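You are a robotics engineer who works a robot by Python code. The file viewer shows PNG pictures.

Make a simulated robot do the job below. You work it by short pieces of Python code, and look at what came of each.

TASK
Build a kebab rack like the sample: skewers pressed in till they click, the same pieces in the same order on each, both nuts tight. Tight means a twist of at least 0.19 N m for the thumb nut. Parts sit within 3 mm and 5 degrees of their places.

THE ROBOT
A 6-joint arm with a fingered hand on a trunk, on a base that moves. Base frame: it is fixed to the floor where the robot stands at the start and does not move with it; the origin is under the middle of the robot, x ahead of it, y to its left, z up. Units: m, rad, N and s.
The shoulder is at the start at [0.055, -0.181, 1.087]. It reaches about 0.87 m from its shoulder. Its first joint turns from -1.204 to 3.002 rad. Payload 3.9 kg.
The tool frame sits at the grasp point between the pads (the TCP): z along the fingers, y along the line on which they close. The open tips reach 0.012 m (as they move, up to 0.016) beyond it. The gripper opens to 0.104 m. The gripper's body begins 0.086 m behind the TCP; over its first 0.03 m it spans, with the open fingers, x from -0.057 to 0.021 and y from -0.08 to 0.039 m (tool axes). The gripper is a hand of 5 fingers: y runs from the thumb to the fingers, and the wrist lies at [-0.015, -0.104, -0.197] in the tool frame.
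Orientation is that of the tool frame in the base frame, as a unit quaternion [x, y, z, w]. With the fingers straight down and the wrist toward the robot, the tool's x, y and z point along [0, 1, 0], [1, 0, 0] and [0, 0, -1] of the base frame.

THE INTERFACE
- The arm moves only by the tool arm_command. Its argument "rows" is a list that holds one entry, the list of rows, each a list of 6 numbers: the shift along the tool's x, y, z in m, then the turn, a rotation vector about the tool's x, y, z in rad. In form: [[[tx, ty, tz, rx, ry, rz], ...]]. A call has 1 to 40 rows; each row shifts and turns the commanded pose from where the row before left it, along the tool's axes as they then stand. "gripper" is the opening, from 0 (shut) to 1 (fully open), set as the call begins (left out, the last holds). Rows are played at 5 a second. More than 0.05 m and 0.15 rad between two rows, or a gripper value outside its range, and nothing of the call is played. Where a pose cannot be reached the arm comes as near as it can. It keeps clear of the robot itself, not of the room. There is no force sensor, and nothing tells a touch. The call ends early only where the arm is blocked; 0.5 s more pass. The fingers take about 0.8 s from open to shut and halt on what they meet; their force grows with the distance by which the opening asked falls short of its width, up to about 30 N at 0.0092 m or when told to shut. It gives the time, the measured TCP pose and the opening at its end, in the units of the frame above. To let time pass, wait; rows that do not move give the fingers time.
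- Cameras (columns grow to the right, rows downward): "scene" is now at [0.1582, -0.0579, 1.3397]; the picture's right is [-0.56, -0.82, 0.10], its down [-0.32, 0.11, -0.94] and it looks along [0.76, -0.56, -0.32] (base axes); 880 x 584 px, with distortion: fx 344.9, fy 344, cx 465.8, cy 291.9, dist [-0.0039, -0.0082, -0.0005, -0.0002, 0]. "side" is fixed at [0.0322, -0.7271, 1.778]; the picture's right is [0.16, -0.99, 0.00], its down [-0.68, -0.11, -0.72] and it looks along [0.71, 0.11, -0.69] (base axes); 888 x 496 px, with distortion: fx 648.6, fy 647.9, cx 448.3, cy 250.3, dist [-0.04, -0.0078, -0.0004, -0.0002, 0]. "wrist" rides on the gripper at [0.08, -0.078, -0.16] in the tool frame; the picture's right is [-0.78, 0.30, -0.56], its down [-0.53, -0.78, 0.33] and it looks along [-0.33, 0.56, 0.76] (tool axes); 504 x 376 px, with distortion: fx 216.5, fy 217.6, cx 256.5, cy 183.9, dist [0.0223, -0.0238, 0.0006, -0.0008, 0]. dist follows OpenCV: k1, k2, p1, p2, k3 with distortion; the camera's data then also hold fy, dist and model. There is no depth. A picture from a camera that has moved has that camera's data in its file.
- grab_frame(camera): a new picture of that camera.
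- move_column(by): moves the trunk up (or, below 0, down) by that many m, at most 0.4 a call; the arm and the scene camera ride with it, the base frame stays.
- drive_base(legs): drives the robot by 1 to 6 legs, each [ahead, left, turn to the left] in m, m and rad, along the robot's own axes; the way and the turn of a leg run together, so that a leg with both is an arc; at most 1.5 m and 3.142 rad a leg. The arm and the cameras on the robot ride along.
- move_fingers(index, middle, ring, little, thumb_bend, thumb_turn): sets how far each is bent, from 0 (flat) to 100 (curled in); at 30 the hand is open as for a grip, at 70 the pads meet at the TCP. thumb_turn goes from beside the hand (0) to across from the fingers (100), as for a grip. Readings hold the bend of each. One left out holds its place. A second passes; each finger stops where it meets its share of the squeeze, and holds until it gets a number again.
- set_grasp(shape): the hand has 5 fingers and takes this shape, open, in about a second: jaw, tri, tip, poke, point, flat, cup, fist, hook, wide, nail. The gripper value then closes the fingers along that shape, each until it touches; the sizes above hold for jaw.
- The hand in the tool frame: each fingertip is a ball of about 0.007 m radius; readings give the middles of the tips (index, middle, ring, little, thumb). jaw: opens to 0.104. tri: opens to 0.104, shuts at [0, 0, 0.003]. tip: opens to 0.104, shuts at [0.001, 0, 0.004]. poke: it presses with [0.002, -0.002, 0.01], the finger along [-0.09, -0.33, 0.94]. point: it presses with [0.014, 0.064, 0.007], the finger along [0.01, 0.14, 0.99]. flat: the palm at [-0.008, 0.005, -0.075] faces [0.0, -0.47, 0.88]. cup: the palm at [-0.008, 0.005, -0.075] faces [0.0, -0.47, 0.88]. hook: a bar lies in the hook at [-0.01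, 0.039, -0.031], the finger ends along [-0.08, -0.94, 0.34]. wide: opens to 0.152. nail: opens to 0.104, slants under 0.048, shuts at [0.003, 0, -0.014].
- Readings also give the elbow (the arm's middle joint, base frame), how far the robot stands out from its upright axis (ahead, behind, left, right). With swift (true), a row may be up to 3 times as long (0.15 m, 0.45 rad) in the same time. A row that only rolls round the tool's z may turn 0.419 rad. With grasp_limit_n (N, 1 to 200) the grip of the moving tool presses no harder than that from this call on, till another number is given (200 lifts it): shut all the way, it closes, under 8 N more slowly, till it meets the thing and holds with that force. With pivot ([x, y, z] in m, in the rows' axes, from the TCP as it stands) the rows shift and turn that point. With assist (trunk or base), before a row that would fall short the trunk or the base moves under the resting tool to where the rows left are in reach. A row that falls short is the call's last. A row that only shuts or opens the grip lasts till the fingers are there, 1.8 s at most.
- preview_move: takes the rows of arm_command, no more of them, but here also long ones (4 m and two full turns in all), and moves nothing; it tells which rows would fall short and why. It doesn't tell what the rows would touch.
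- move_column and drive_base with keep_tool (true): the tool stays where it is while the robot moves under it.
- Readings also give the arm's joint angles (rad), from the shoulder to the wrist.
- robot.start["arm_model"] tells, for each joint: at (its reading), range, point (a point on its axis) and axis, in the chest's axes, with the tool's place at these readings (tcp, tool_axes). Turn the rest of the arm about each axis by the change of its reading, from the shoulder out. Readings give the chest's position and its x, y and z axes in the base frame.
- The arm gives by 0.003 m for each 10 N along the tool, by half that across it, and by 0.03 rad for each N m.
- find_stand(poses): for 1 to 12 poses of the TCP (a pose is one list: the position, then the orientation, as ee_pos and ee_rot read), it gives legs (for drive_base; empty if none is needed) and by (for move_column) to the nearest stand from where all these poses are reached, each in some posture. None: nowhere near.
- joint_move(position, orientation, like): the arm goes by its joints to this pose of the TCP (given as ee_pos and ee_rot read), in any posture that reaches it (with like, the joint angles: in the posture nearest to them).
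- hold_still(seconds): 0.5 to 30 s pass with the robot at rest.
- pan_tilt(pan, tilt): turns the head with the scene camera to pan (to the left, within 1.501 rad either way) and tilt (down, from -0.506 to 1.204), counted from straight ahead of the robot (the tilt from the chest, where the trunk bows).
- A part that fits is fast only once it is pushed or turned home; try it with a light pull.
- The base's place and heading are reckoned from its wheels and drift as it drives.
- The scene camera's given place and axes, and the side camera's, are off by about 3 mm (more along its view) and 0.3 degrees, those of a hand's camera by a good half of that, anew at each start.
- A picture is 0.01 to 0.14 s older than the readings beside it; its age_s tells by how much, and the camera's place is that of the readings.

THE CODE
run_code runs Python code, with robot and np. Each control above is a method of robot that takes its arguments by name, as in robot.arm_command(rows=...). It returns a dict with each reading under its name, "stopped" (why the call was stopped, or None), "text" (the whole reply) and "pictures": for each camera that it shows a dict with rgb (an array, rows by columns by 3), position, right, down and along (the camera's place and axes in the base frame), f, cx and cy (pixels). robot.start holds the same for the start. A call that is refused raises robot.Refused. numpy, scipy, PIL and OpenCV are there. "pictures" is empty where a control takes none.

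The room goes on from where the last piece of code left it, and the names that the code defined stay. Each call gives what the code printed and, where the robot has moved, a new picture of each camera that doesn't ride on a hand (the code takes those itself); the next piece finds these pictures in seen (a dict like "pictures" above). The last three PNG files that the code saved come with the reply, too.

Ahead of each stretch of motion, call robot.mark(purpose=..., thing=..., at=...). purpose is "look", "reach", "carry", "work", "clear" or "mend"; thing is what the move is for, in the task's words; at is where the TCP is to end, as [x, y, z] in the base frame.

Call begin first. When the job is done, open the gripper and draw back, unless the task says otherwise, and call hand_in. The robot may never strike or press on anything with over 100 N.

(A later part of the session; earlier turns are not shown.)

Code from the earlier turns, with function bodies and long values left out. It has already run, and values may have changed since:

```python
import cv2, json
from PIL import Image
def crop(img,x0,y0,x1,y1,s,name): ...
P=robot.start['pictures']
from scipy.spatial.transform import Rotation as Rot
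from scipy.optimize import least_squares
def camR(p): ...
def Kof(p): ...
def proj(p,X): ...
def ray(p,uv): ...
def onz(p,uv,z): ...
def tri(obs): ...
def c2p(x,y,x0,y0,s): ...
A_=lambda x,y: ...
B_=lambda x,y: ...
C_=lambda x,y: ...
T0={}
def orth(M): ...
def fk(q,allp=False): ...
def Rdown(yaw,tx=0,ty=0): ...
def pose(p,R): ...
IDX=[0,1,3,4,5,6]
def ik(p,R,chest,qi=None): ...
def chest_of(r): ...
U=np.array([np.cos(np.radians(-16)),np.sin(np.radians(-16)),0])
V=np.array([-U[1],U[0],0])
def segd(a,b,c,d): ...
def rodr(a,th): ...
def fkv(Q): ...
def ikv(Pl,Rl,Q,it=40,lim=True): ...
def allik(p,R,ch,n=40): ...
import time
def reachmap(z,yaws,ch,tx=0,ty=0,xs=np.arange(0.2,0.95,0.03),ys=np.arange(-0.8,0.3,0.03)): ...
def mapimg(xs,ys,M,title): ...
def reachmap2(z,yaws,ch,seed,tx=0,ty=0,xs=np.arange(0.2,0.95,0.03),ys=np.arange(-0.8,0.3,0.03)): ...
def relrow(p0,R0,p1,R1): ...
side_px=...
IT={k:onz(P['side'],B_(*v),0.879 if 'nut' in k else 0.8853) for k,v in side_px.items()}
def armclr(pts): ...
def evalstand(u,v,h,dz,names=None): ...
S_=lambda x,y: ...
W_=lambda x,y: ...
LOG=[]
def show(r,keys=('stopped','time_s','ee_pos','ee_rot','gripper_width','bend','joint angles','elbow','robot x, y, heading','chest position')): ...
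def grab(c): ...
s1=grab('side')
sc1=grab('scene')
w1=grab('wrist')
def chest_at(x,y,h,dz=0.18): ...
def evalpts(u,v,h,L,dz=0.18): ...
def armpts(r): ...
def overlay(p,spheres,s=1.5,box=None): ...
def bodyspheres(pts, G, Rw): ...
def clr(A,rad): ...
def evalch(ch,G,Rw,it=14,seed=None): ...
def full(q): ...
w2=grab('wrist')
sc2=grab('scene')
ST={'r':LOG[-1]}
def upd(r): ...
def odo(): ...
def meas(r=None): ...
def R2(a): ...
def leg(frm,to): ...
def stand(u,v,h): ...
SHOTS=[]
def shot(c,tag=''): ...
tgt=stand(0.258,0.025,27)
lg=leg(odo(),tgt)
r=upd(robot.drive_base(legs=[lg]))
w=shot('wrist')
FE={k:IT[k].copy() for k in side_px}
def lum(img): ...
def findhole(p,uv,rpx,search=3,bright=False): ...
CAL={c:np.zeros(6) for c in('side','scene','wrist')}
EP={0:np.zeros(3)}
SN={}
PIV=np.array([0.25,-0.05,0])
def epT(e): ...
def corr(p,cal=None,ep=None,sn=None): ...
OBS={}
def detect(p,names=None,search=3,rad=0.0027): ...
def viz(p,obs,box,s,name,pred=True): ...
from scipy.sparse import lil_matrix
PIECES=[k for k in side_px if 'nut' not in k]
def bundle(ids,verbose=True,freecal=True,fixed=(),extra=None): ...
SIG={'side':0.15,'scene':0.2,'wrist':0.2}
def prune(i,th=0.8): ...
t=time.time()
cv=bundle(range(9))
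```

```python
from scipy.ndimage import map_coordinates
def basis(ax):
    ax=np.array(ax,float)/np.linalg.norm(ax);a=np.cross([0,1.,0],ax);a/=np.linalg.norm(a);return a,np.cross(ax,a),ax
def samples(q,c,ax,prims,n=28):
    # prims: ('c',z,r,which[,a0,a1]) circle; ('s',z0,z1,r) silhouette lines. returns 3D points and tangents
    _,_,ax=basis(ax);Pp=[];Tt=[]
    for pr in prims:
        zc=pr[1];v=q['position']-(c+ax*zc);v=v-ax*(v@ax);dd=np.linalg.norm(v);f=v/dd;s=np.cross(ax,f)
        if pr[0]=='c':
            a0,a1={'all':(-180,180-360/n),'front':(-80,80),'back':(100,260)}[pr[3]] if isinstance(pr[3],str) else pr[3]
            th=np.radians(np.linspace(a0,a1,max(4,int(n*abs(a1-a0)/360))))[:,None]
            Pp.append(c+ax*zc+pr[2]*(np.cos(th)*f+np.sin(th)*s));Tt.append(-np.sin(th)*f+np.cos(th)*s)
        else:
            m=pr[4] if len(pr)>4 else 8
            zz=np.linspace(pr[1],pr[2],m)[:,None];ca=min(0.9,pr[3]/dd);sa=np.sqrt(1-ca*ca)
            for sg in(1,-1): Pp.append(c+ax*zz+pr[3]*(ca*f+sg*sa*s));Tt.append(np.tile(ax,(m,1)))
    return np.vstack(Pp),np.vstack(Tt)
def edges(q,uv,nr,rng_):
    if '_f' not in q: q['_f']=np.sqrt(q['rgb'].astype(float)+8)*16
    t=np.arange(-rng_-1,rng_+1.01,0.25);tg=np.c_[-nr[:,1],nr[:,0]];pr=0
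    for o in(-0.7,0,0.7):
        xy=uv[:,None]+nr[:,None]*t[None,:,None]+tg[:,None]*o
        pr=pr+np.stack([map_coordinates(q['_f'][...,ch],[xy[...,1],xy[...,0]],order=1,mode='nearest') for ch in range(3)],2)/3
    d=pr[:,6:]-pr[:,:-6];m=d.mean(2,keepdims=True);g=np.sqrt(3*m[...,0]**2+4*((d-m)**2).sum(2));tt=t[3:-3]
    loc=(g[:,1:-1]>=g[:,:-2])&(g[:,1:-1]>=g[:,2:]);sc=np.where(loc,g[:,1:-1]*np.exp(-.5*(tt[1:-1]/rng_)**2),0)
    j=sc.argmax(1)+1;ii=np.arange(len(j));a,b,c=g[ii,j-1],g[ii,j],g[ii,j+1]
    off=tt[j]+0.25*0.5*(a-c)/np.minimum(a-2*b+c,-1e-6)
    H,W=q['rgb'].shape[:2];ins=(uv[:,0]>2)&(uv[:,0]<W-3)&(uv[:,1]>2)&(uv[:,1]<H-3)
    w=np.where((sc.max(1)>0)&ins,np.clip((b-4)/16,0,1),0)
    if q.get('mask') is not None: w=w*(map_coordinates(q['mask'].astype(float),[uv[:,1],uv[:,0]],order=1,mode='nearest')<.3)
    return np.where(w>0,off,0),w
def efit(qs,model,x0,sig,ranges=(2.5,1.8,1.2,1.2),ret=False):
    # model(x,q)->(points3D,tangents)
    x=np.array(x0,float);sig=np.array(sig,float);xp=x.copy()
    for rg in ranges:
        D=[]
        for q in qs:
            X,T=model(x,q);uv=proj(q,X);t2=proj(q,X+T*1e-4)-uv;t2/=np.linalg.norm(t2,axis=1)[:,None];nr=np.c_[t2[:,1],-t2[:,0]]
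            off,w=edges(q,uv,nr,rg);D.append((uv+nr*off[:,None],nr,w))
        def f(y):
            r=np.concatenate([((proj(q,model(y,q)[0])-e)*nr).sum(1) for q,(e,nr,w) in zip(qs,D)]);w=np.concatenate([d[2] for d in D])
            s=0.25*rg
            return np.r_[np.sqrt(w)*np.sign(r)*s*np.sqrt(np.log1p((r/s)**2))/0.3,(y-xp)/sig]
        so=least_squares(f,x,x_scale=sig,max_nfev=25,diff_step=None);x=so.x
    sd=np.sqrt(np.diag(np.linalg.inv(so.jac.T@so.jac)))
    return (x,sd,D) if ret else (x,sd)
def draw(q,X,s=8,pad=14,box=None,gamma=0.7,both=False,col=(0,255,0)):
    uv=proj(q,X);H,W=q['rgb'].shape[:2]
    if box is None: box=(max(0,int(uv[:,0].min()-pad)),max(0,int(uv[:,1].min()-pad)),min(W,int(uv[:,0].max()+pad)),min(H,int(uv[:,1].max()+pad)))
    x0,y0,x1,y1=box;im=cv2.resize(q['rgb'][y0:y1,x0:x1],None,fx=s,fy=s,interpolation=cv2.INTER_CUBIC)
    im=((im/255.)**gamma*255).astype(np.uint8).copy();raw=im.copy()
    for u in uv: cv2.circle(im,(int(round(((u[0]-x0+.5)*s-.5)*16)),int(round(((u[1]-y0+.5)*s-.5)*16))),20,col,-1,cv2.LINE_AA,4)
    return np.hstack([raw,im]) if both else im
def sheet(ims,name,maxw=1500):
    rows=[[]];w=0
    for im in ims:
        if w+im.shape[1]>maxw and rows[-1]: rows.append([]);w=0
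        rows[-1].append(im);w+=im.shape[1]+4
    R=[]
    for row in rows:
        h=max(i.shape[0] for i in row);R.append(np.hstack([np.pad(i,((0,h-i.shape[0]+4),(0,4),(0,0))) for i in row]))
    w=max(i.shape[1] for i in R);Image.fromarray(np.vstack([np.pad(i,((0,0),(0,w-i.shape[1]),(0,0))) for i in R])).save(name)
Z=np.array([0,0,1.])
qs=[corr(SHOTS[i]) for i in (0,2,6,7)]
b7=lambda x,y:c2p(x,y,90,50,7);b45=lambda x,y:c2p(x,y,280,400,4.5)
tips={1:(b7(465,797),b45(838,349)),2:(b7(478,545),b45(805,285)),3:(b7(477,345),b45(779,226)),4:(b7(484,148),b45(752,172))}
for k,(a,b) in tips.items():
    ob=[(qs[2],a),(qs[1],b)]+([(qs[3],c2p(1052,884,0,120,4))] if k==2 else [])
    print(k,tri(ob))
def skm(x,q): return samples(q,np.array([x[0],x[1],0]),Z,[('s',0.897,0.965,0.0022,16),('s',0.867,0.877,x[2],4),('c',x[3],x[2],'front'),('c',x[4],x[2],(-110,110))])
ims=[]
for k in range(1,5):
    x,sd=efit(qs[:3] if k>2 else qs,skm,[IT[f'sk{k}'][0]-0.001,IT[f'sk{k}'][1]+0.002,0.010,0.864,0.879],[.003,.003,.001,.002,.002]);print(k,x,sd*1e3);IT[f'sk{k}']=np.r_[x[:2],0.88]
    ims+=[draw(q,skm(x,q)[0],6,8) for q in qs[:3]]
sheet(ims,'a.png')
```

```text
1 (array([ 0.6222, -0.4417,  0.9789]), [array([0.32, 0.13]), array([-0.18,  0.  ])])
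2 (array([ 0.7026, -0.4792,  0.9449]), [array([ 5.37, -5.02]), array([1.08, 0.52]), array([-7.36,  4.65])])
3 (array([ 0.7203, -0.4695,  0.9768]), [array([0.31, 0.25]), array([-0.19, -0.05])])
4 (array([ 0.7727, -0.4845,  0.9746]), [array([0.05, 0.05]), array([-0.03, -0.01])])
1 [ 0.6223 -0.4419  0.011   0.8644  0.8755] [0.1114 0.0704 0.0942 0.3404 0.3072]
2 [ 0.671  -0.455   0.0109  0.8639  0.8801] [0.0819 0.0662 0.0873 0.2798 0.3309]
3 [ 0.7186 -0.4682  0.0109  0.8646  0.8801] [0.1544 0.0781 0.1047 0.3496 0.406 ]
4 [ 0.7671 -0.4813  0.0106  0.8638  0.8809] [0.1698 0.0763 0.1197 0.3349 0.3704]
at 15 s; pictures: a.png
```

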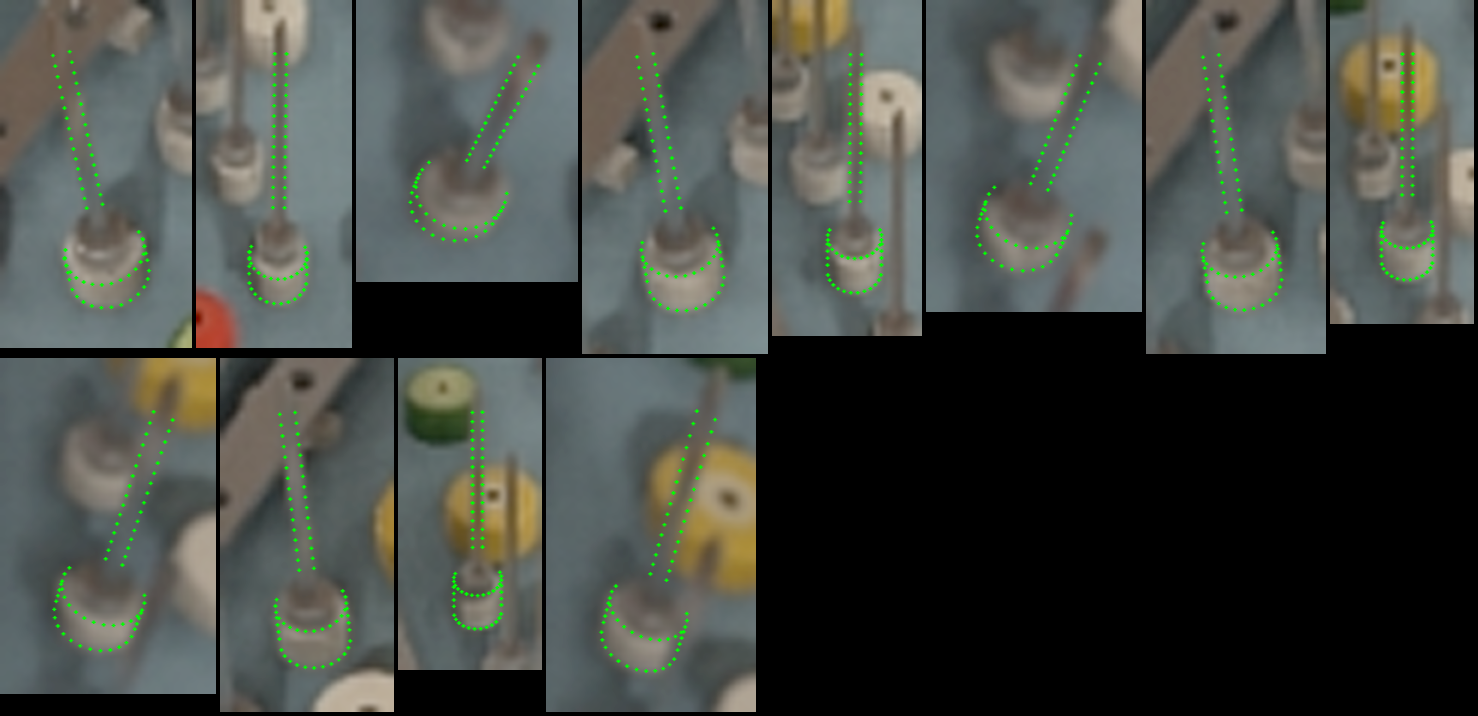

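```python
from scipy.spatial.transform import Slerp
def o2w(p,R=None,e=None):
    Rz,t=epT(EP[max(EP)] if e is None else e);return (Rz@p+t) if R is None else (Rz@p+t,Rz@R)
def w2o(p,R=None):
    Rz,t=epT(EP[max(EP)]);return Rz.T@(np.array(p,float)-t) if R is None else (Rz.T@(np.array(p,float)-t),Rz.T@R)
# mount of the wrist camera as the readings give it
ms=[]
for p,r in ((P['wrist'],robot.start),(w1,LOG[0]),(w2,LOG[3]),(SHOTS[7],LOG[4])):
    pp,RR=meas(r);ms.append((RR.T@(p['position']-pp),RR.T@camR(p).T))
MP=np.mean([m[0] for m in ms],0);MR=orth(np.mean([m[1] for m in ms],0));print(MP,np.std([m[0] for m in ms],0),MR)
def toolof(p):
    # tool pose in the world for a wrist picture, with drift and reading noise taken out
    sn=SN.get(p['i'],np.zeros(6));R=Rot.from_rotvec(sn[:3]).as_matrix()@camR(p).T@MR.T
    return o2w(np.array(p['position'])+sn[3:]-R@MP,R,EP[p['epoch']])
def resync(): ST['cmd']=meas()
def plan(way,step=0.035,rstep=0.12,blend=0.03,ease=True,nmin=1):
    p0,R0=ST['cmd'];Ps=[p0]+[w[0] for w in way];Rs=[R0]+[w[1] for w in way]
    seg=[max(np.linalg.norm(b-a)/step,Rot.from_matrix(A.T@B).magnitude()/rstep,1e-4) for a,b,A,B in zip(Ps,Ps[1:],Rs,Rs[1:])]
    S=np.r_[0,np.cumsum(seg)];sl=Slerp(S,Rot.from_matrix(np.array(Rs)));Pa=np.array(Ps)
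    n=max(nmin,int(np.ceil(S[-1]+(1.4 if ease and S[-1]>1 else 0))))
    w=np.ones(n)
    if ease and n>=3: w[0]=0.45;w[-1]=0.35
    if ease and n>=6: w[1]=0.9;w[-2]=0.75
    while S[-1]*w.max()/w.sum()>1.2: w=np.insert(w,len(w)//2,1)
    s=np.cumsum(w)/w.sum()*S[-1];s[-1]=S[-1];out=[]
    for si in s:
        b=min(blend/step,si,S[-1]-si) if len(way)>1 else 0
        ss=np.linspace(si-b,si+b,7);pp=np.array([np.interp(ss,S,Pa[:,k]).mean() for k in range(3)])
        out.append((pp,sl(np.clip(si,0,S[-1])).as_matrix()))
    return out
def check(path):
    ch=chest_of(ST['r']);G=np.array([a for a,b in path]);Rw=np.array([b for a,b in path])
    Q,e,sv,c,m,pw=evalch(ch,G,Rw,25,np.array(ST['r']['joint angles'])[IDX])
    return dict(err=round(e.max(),4),sv=round(sv.min(),3),clr=round(c.min(),3),lim=round(m.min(),2),dq=round(np.abs(np.diff(np.vstack([np.array(ST['r']['joint angles'])[IDX],Q]),axis=0)).max(),2))
def play(path,force=False,**kw):
    rows=[];p,R=ST['cmd']
    for a,b in path: rows.append(relrow(p,R,a,b));p,R=a,b
    ck=check(path)
    if not force and (ck['err']>6e-4 or ck['clr']<0.0 or ck['lim']<0.02): raise RuntimeError(f'path check {ck}')
    r=upd(robot.arm_command(rows=[rows],**kw));ST['cmd']=(p,R)
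    mp,mR=meas();print(f"t={r['time_s']} rows={len(rows)}",ck,'world',o2w(mp),'err mm',((mp-p)*1e3).round(1),'mrad',(Rot.from_matrix(mR@R.T).as_rotvec()*1e3).round(0),'w',r['gripper_width'])
    if r.get('stopped'): resync()
    return r
def go(way,purpose=None,thing=None,step=0.035,rstep=0.12,blend=0.03,ease=True,nmin=1,**kw):
    way=[w2o(p,R) for p,R in way]
    if purpose: robot.mark(purpose=purpose,thing=thing,at=[round(float(a),4) for a in way[-1][0]])
    return play(plan(way,step,rstep,blend,ease,nmin),**kw)
resync()
for yaw in (-35,-45,-55):
    print(yaw,check(plan([w2o(np.r_[IT['sk4'][:2],1.0],Rdown(yaw)),w2o(np.r_[IT['sk4'][:2],0.954],Rdown(yaw))])))
```

```text
[ 0.0801 -0.0784 -0.1599] [0.0008 0.0005 0.0012] [[-0.7756 -0.5355 -0.3341]
 [ 0.2969 -0.7767  0.5555]
 [-0.557   0.3317  0.7614]]
-35 {'err': np.float64(0.007), 'sv': np.float64(0.002), 'clr': np.float64(0.084), 'lim': np.float64(0.16), 'dq': np.float64(0.27)}
-45 {'err': np.float64(0.0), 'sv': np.float64(0.029), 'clr': np.float64(0.076), 'lim': np.float64(0.15), 'dq': np.float64(0.18)}
-55 {'err': np.float64(0.0), 'sv': np.float64(0.042), 'clr': np.float64(0.073), 'lim': np.float64(0.14), 'dq': np.float64(0.17)}
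at 15 s; pictures: none, as the robot has not moved
```

```python
def detect_all(p,names=None):
    OBS[p['i']]=detect(p,names,search=4);return OBS[p['i']]
r=go([(np.r_[IT['sk4'][:2],1.0],Rdown(-55))],'reach','skewer',gripper=0.33)
show(r,('bend','fingertips','gripper_width'))
w=shot('wrist');sd=shot('side');OBS[sd['i']]={}
detect_all(w);q=corr(w);print({k:(uv-proj(q,FE[k])[0]).round(1).tolist() for k,uv in OBS[w['i']].items()})
viz(w,OBS[w['i']],(0,0,400,376),3,'a.png');crop(sd['rgb'],280,170,440,350,6,'b.png')
```

```text
t=17.1 rows=6 {'err': np.float64(0.0), 'sv': np.float64(0.037), 'clr': np.float64(0.087), 'lim': np.float64(0.14), 'dq': np.float64(0.15)} world [ 0.7674 -0.482   0.9981] err mm [ 0.3 -0.7 -1.9] mrad [ 1. -2.  1.] w 0.0336
bend: [57.0, 93.0, 95.0, 96.0, 57.0, 100.0]; fingertips: [[0.0006, 0.0238, 0.0037], [-0.0087, -0.0042, -0.0465], [-0.0243, -0.0061, -0.0553], [-0.0364, -0.0074, -0.0617], [-0.0001, -0.0247, 0.0032]]; gripper_width: 0.0336
{'nutA': [0.3, -1.6], 'nutB': [-0.0, -1.0], 'greenN': [-0.2, -1.0], 'brownN': [0.2, -0.9], 'purpleN': [0.1, -0.8], 'purpleM': [0.0, -1.2], 'greenM': [0.1, -0.8], 'yellowL': [0.0, -1.3], 'brownF': [0.1, -1.0], 'yellowF': [-0.1, -1.7], 'greenF': [0.3, -1.2], 'redF': [0.2, -1.2], 'purpleF': [-0.1, -1.0], 'sock2': [2.3, -0.4], 'bar3': [-0.5, 0.5], 'bar4': [-1.7, -1.3], 'bar5': [-0.7, -1.5], 'bar6': [-0.2, -1.5]}
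at 17 s; pictures: scene, side, a.png, b.png
```

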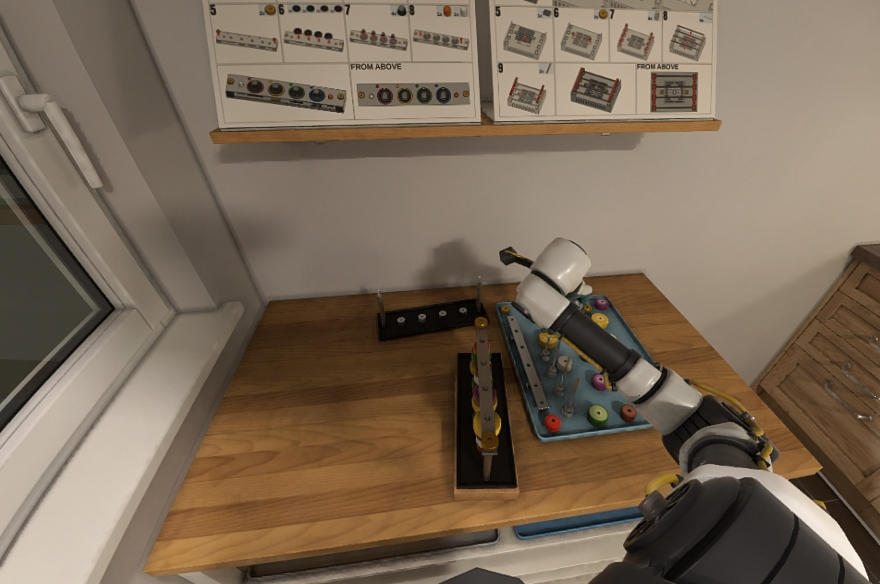

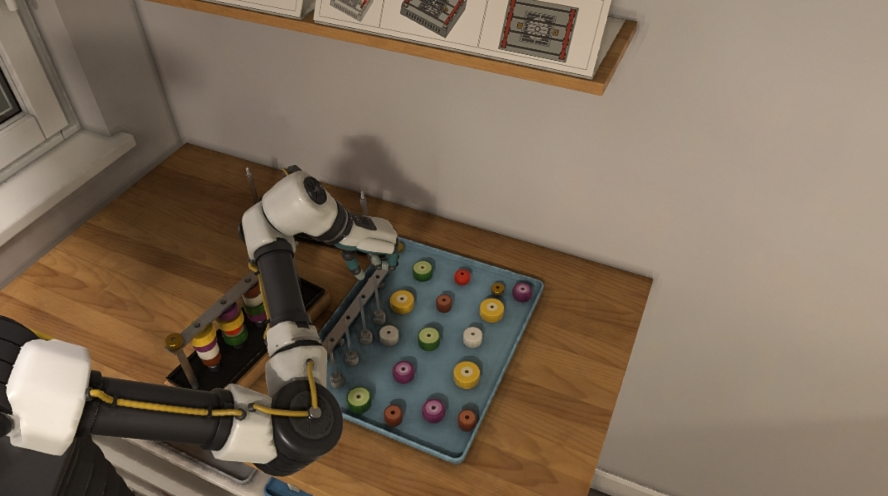

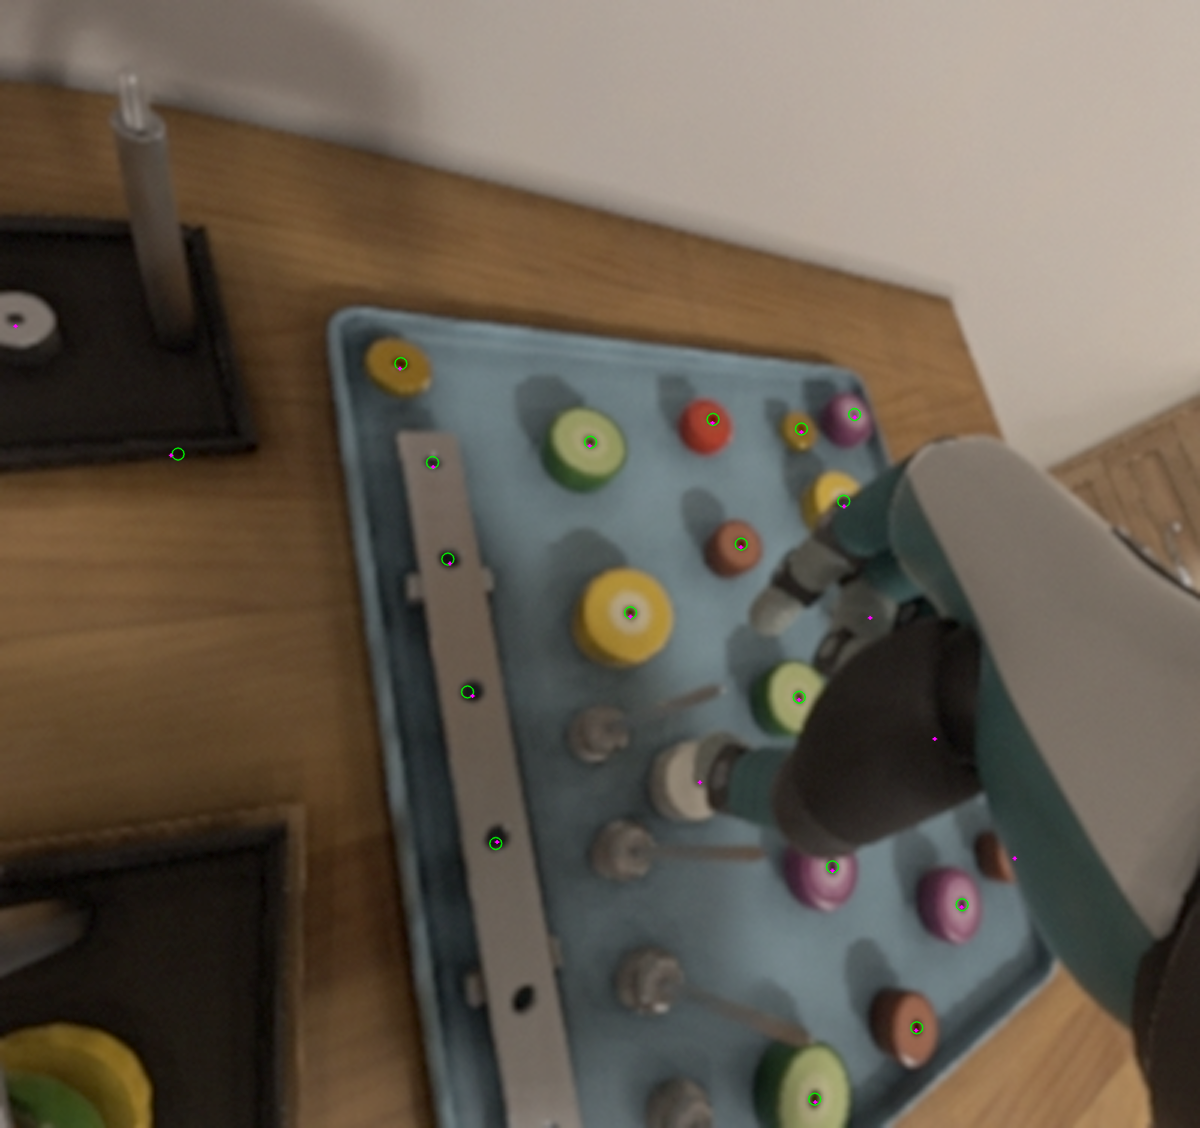

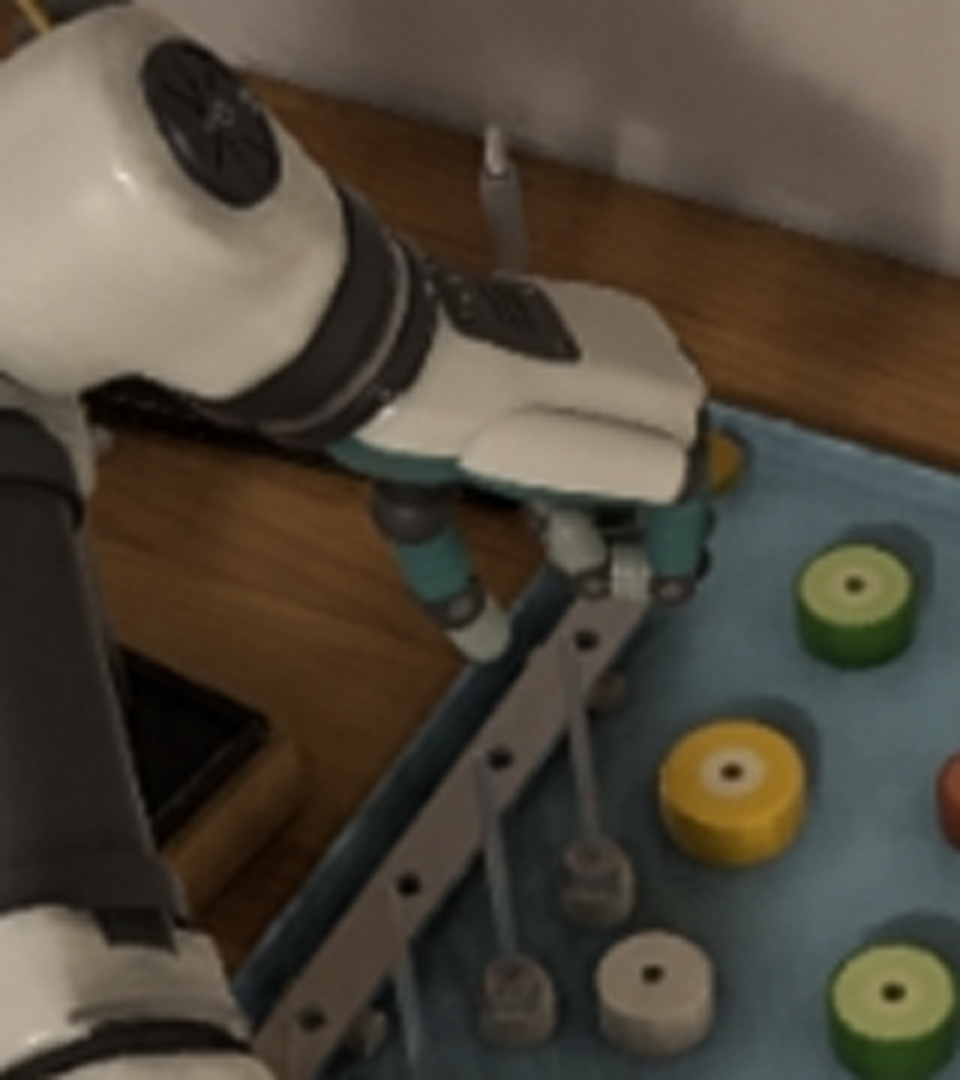

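```python
def detect(p,names=None,search=3,rad=0.0027):
    q=corr(p);out={}
    for k in (names or [k for k in FE if not k.startswith('bar')]):
        X=FE[k];d=X-q['position'];dep=d@q['along']
        if dep<0.05 or dep/np.linalg.norm(d)<0.55: continue
        uv=proj(q,X)[0];h=findhole(p,uv,rad*p['f']/dep,search)
        if h is not None and h[2]<0.2: out[k]=h[0]
    return out
OBS[w['i']]=detect(w,search=3);OBS[w['i']].pop('yellowF',None)
BIDS=list(range(9))+[w['i']]
cv=bundle(BIDS)
def ballpts(q,X,rad,n=20):
    d=X-q['position'];d/=np.linalg.norm(d);a,b,_=basis(d);th=np.linspace(0,2*np.pi,n,endpoint=False)[:,None];return X+rad*(np.cos(th)*a+np.sin(th)*b)
def tipspts(p,q,which=(0,1,2,3,4),wp=None):
    tp,tR=toolof(wp or p);ft=np.array(p['read']['fingertips']);return np.vstack([ballpts(q,tp+tR@ft[i],0.007) for i in which])
qs=[corr(SHOTS[i]) for i in (0,2,6)]+[corr(w)];ims=[]
for k in range(1,5):
    x,sd_=efit(qs,skm,[IT[f'sk{k}'][0],IT[f'sk{k}'][1],0.0109,0.864,0.880],[.003,.003,.0005,.002,.002]);print(k,x,sd_*1e3);IT[f'sk{k}']=np.r_[x[:2],0.88]
q=corr(w);print(toolof(w))
ims=[draw(q,np.vstack([tipspts(w,q),skm(x,q)[0],[[x[0],x[1],0.979]]]),7,10,both=False)]
q=corr(sd);ims.append(draw(q,np.vstack([tipspts(w,q),skm(x,q)[0],[[x[0],x[1],0.979]]]),7,10))
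sheet(ims,'a.png')
```

```text
side [ 2.3961  0.9721 -3.9868  0.1815 -0.5182  0.8389] +- [1.4585 1.5915 1.4946 1.6389 1.7021 2.0061]
scene [ 0.0323  0.5802  4.503  -0.0053  3.2778  2.1837] +- [1.4938 1.6989 1.3893 1.3115 1.4137 1.564 ]
wrist [-0.8611 -1.929   0.3081  2.0185 -0.5735 -0.5455] +- [1.367  1.3039 1.4804 1.0758 0.9712 1.3792]
ep 1 [-1.3293  1.0972 -1.5924] +- [1.1628 0.9481 1.2808]
0 side 27 med 0.06 [0. 0. 0. 0. 0. 0.] []
1 scene 19 med 0.17 [-0.3  0.3  0.9  0.1 -0.  -0. ] []
2 scene 22 med 0.11 [ 0.5  0.3  0.  -0.   0.2 -0. ] []
3 scene 10 med 0.18 [-0.7  0.4  0.5  0.   0.   0. ] []
4 wrist 8 med 0.14 [-0.2  1.6 -1.4 -0.1 -0.2 -0.3] ['nutA']
5 wrist 8 med 0.26 [ 0.8 -1.3  0.3  0.1  0.2  0.1] ['yellowF']
6 wrist 22 med 0.07 [-0.8  0.2  0.8 -0.1 -0.2  0.1] []
7 wrist 15 med 0.05 [-0.8 -1.2  0.   0.3  0.1  0.5] []
8 scene 18 med 0.17 [ 0.1 -0.5 -1.  -0.  -0.2 -0.2] ['greenM']
9 wrist 13 med 0.11 [ 0.5  0.8  0.4 -0.3  0.1 -0.3] ['whiteL']
1 [ 0.6221 -0.4425  0.011   0.8649  0.8761] [0.0876 0.0615 0.0788 0.2987 0.2869]
2 [ 0.67   -0.4556  0.011   0.8656  0.8769] [0.0826 0.0548 0.0746 0.2771 0.3478]
3 [ 0.7183 -0.4688  0.0111  0.8655  0.8806] [0.0743 0.0635 0.0833 0.2887 0.3932]
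4 [ 0.7664 -0.4818  0.0108  0.865   0.8821] [0.0798 0.0691 0.0961 0.2838 0.3508]
(array([ 0.7673, -0.4822,  0.9986]), array([[ 0.8181,  0.575 ,  0.0035],
       [ 0.575 , -0.8181,  0.0019],
       [ 0.0039,  0.0004, -1.    ]]))
at 17 s; pictures: a.png
```

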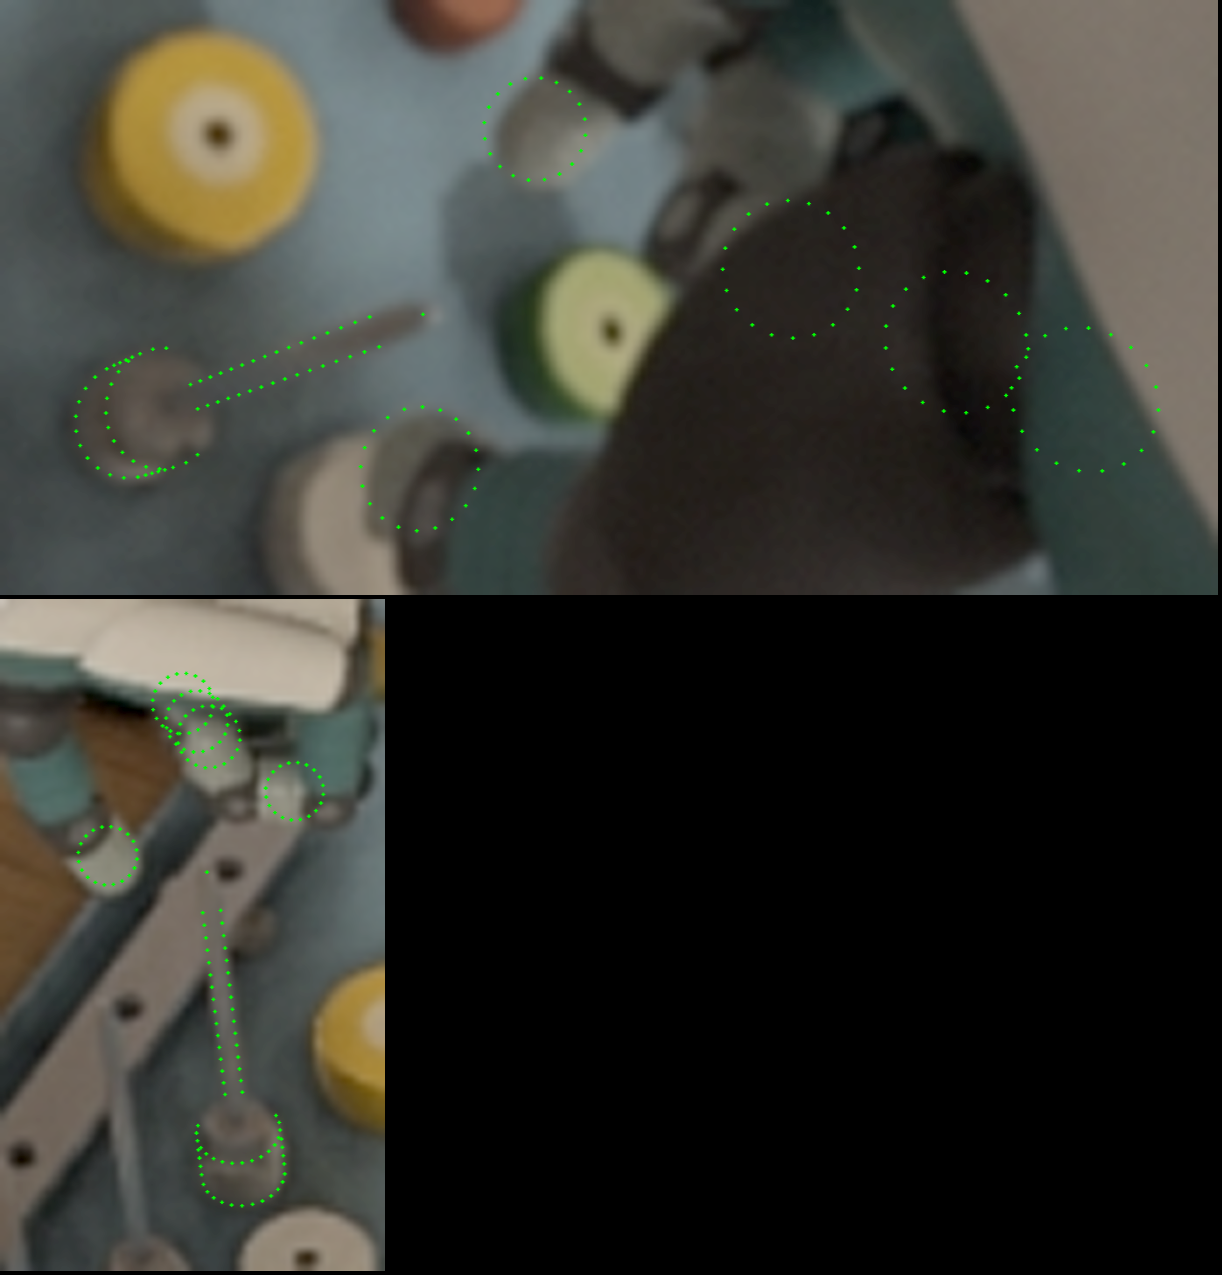

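```python
def locate(p,names=None,search=3,free_epoch=False,verbose=True,obs=None):
    # refine one wrist picture's pose against the known holes
    i=p['i'];EP.setdefault(p['epoch'],EP[max(EP)].copy())
    o=obs if obs is not None else detect(p,names,search);OBS[i]=o
    if len(o)<2: print('few features',list(o));return
    for rep in range(2):
        ks=list(o);X=np.array([FE[k] for k in ks]);UV=np.array([o[k] for k in ks]);e0=EP[p['epoch']].copy()
        def f(x):
            q=corr(p,None,e0+x[6:9],x[:6]);e=(proj(q,X)-UV)/0.2;m=np.linalg.norm(e,axis=1,keepdims=True)+1e-9
            return np.r_[(e/m*np.sqrt(4*np.log1p(m*m/4))).ravel(),x[:6]/np.r_[[0.0015]*3,[0.0005]*3],x[6:]/(np.array([.004,.004,.01]) if free_epoch else 1e-6)]
        x=np.zeros(9)
        def f0(x):
            q=corr(p,None,e0+x[6:9],x[:6]);e=(proj(q,X)-UV)/1.0;m=np.linalg.norm(e,axis=1,keepdims=True)+1e-9
            return np.r_[(e/m*np.sqrt(np.log1p(m*m))).ravel()*3,x[:6]/np.r_[[0.0015]*3,[0.0005]*3],x[6:]/(np.array([.004,.004,.01]) if free_epoch else 1e-6)]
        x=least_squares(f0,x,x_scale=1e-3).x;x=least_squares(f,x,x_scale=1e-3).x
        SN[i]=x[:6];EP[p['epoch']]=e0+x[6:]
        if rep==0 and obs is None: o=detect(p,names,1.5);OBS[i]=o
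        if len(o)<2: break
    q=corr(p);e={k:np.linalg.norm(proj(q,FE[k])[0]-uv) for k,uv in o.items()};prune(i,0.8)
    if verbose: print(f'shot {i}: n={len(OBS[i])} med={np.median(list(e.values())):.2f} sn',(SN[i]*1e3).round(1),'ep',(EP[p['epoch']]*1e3).round(1),'out',[k for k in e if e[k]>0.8])
def intool(p,X):
    tp,tR=toolof(p);return (np.array(X)-tp)@tR
def cmdw(): return o2w(*ST['cmd'])
tp,tR=toolof(w);cp,cR=cmdw();print('tool-cmd',(tp-cp)*1e3)
Rg=Rdown(-55);tgt=np.r_[IT['sk4'][:2],0.956]-Rg@np.array([0.0005,-0.0003,0])
r=go([(tgt-(tp-cp)*0.7,Rg)],'reach','skewer',step=0.02)
w=shot('wrist');locate(w);sd=shot('side');print('rod in tool',intool(w,np.r_[IT['sk4'][:2],0.953])*1e3, toolof(w)[0])
def rodpts(c,z0=0.89,z1=0.98): return np.array([[c[0],c[1],z] for z in np.linspace(z0,z1,12)])
sheet([draw(corr(p),np.vstack([tipspts(w,corr(p),(0,4)),rodpts(IT['sk4'])]),7,12,both=True) for p in (w,sd)],'a.png')
```

```text
tool-cmd [ 1.0513 -1.1026 -1.3848]
t=18.3 rows=4 {'err': np.float64(0.0), 'sv': np.float64(0.04), 'clr': np.float64(0.076), 'lim': np.float64(0.27), 'dq': np.float64(0.03)} world [ 0.7668 -0.4804  0.9549] err mm [ 1.3  1.1 -2.1] mrad [ 1. -2.  1.] w 0.0336
shot 11: n=10 med=0.14 sn [-0.2  0.7  0.9 -0.1 -0.   0. ] ep [-1.3  1.1 -1.6] out []
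rod in tool [-0.5132 -0.6612  2.0213] [ 0.7672 -0.482   0.955 ]
at 18 s; pictures: scene, side, a.png
```

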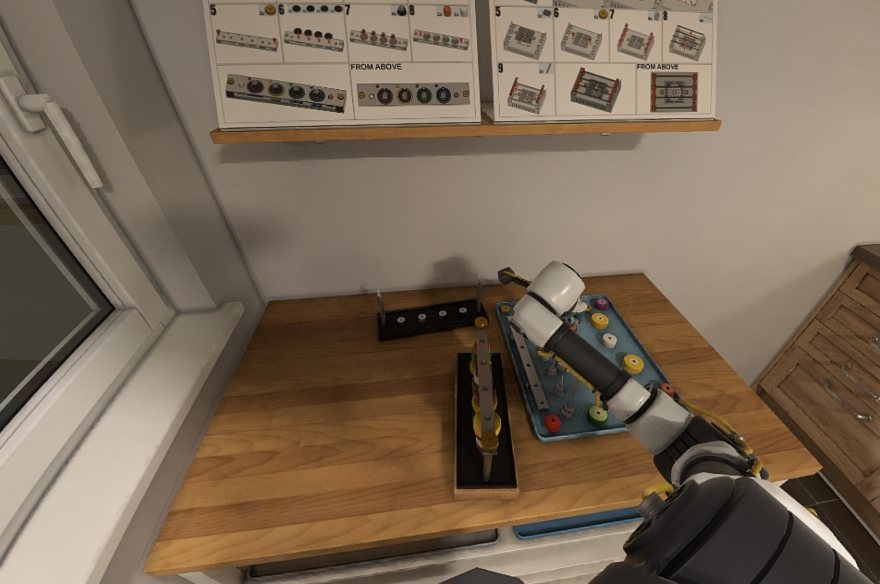

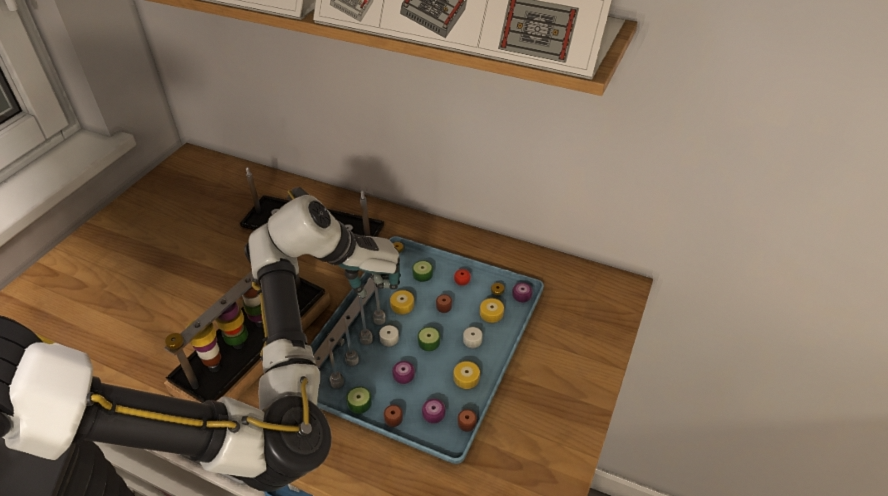

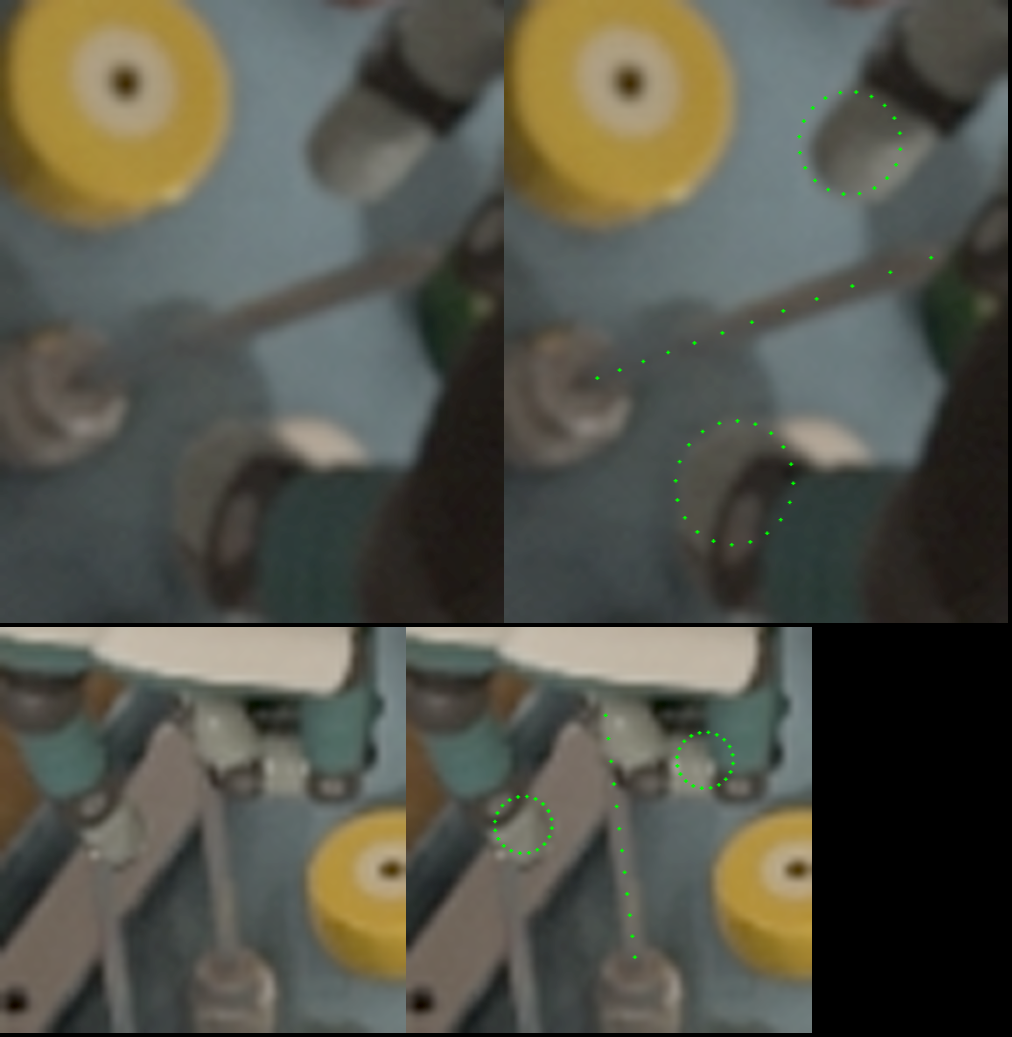

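```python
def grip(g,lim=None,n=1):
    kw={} if lim is None else {'grasp_limit_n':lim}
    r=upd(robot.arm_command(rows=[[[0.]*6]*n],gripper=g,**kw));print('t',r['time_s'],'w',r['gripper_width'],r['bend'],r['fingertips']);return r
wpre=w
grip(0,6)
w=shot('wrist');locate(w);sd=shot('side');print('rod in tool',intool(w,np.r_[IT['sk4'][:2],0.953])*1e3, toolof(w)[0])
sheet([draw(corr(p),np.vstack([tipspts(w,corr(p),(0,4)),rodpts(IT['sk4'])]),7,20,both=True) for p in (w,sd)],'a.png')
```

```text
t 20.0 w 0.0 [69.0, 94.0, 96.0, 97.0, 68.0, 100.0] [[0.0022, 0.0053, 0.0037], [-0.0088, -0.0036, -0.0477], [-0.0251, -0.0067, -0.0561], [-0.0375, -0.0079, -0.0629], [0.0007, -0.0102, 0.0031]]
shot 13: n=11 med=0.17 sn [-0.4  1.2  0.7  0.   0.   0. ] ep [-1.3  1.1 -1.6] out ['whiteR', 'yellowF']
rod in tool [-0.6801 -0.8769  2.4357] [ 0.7675 -0.4821  0.9554]
at 20 s; pictures: scene, side, a.png
```

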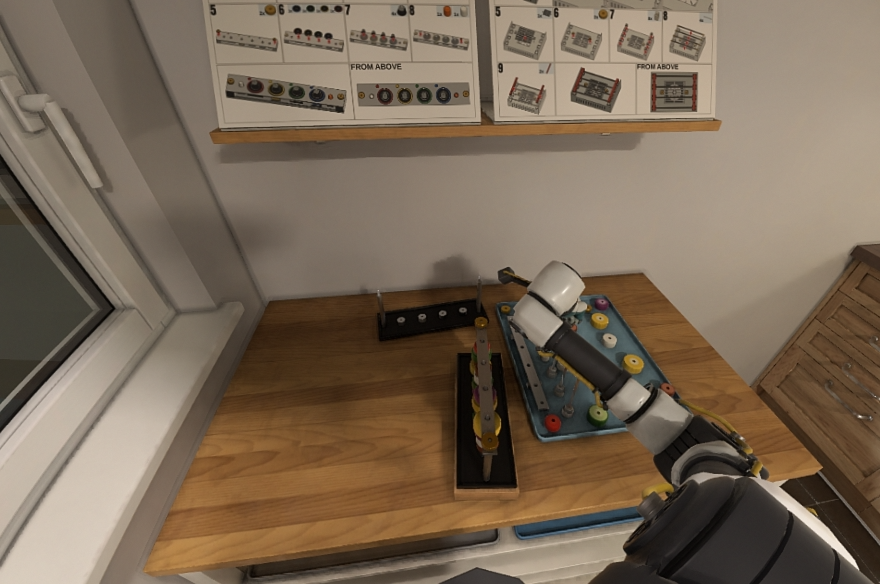

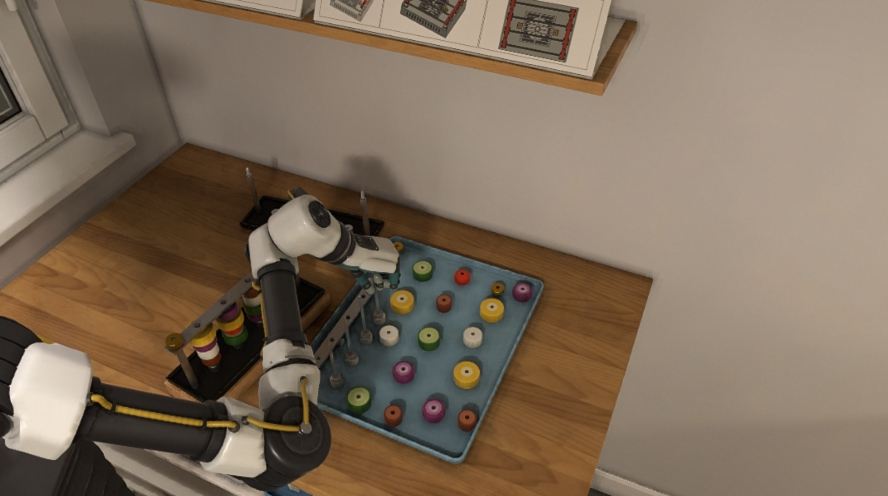

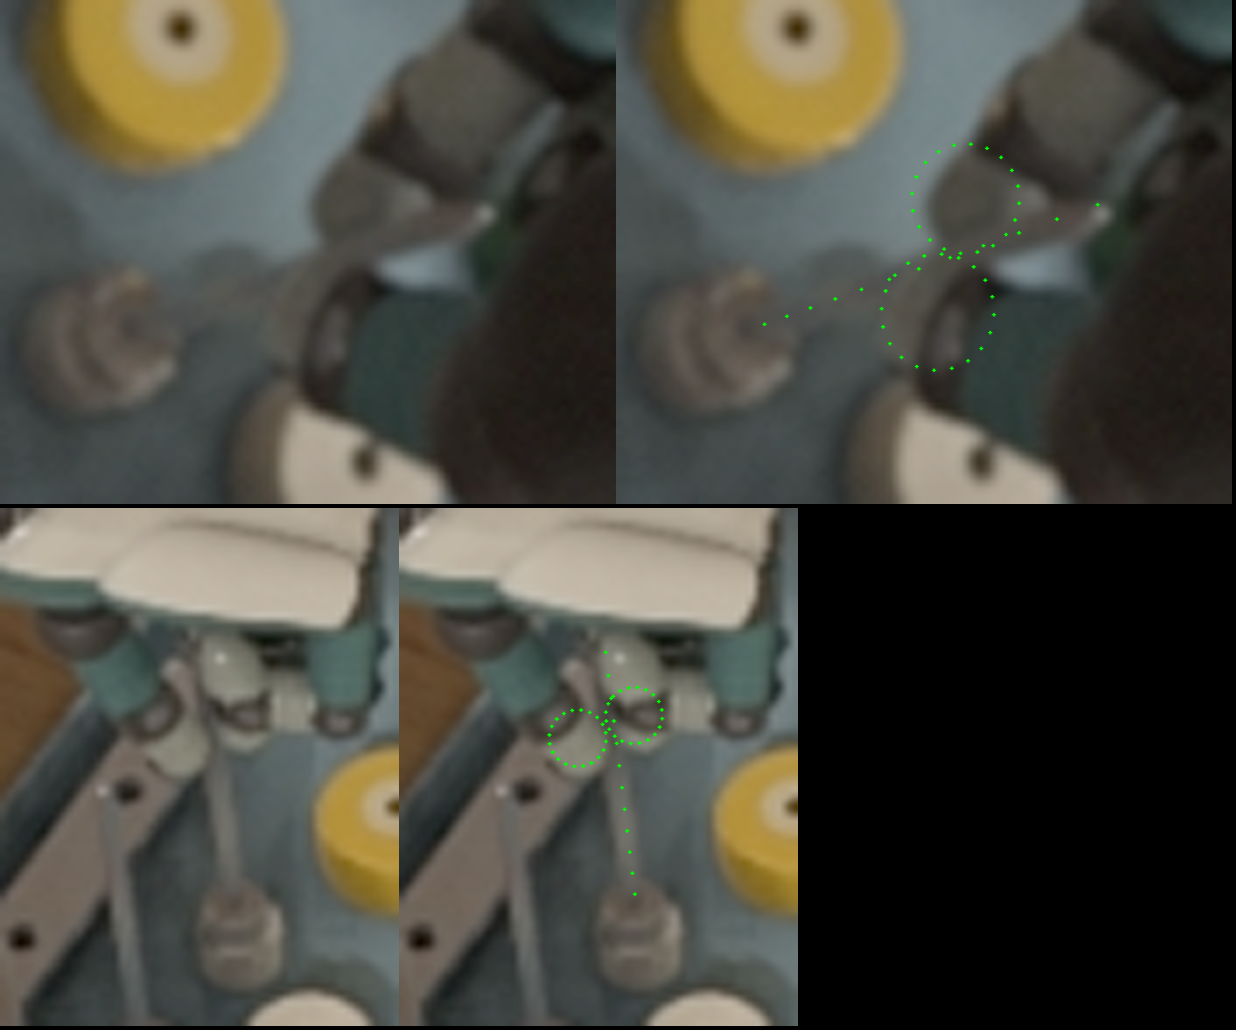

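```python
grip(0,25)
w0=shot('wrist');locate(w0);sd0=shot('side')
cp,cR=cmdw()
r=go([(cp+[0,0,0.035],cR)],'carry','skewer',step=0.012)
w=shot('wrist');locate(w);sd=shot('side');show(r,('bend','fingertips'))
bx=(185,195,295,265);bs=(350,255,400,335)
sheet([draw(corr(w0),rodpts(IT['sk4']),6,box=bx),draw(corr(w),rodpts(IT['sk4'],0.925,1.015),6,box=bx),draw(corr(sd0),rodpts(IT['sk4']),8,box=bs),draw(corr(sd),rodpts(IT['sk4'],0.925,1.015),8,box=bs)],'a.png')
```

```text
t 20.7 w 0.0 [75.0, 98.0, 100.0, 100.0, 73.0, 100.0] [[0.0037, -0.0111, -0.0022], [-0.0092, -0.0035, -0.055], [-0.0253, -0.0067, -0.0634], [-0.0365, -0.0073, -0.0677], [-0.0057, 0.0056, -0.0024]]
shot 15: n=11 med=0.19 sn [-0.9 -0.  -0.7 -0.  -0.2  0.5] ep [-1.3  1.1 -1.6] out []
t=22.2 rows=5 {'err': np.float64(0.0), 'sv': np.float64(0.04), 'clr': np.float64(0.08), 'lim': np.float64(0.26), 'dq': np.float64(0.02)} world [ 0.7658 -0.4823  0.9909] err mm [ 0.3 -0.8 -1.1] mrad [ 1. -2.  1.] w 0.0
shot 17: n=13 med=0.14 sn [ 0.9  2.1  2.6 -0.2 -0.6 -1. ] ep [-1.3  1.1 -1.6] out []
bend: [76.0, 100.0, 100.0, 100.0, 75.0, 100.0]; fingertips: [[0.0051, -0.0135, -0.0032], [-0.0092, -0.0024, -0.0591], [-0.0246, -0.0041, -0.066], [-0.037, -0.0047, -0.0708], [-0.0057, 0.0055, -0.0031]]
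at 23 s; pictures: scene, side, a.png
```

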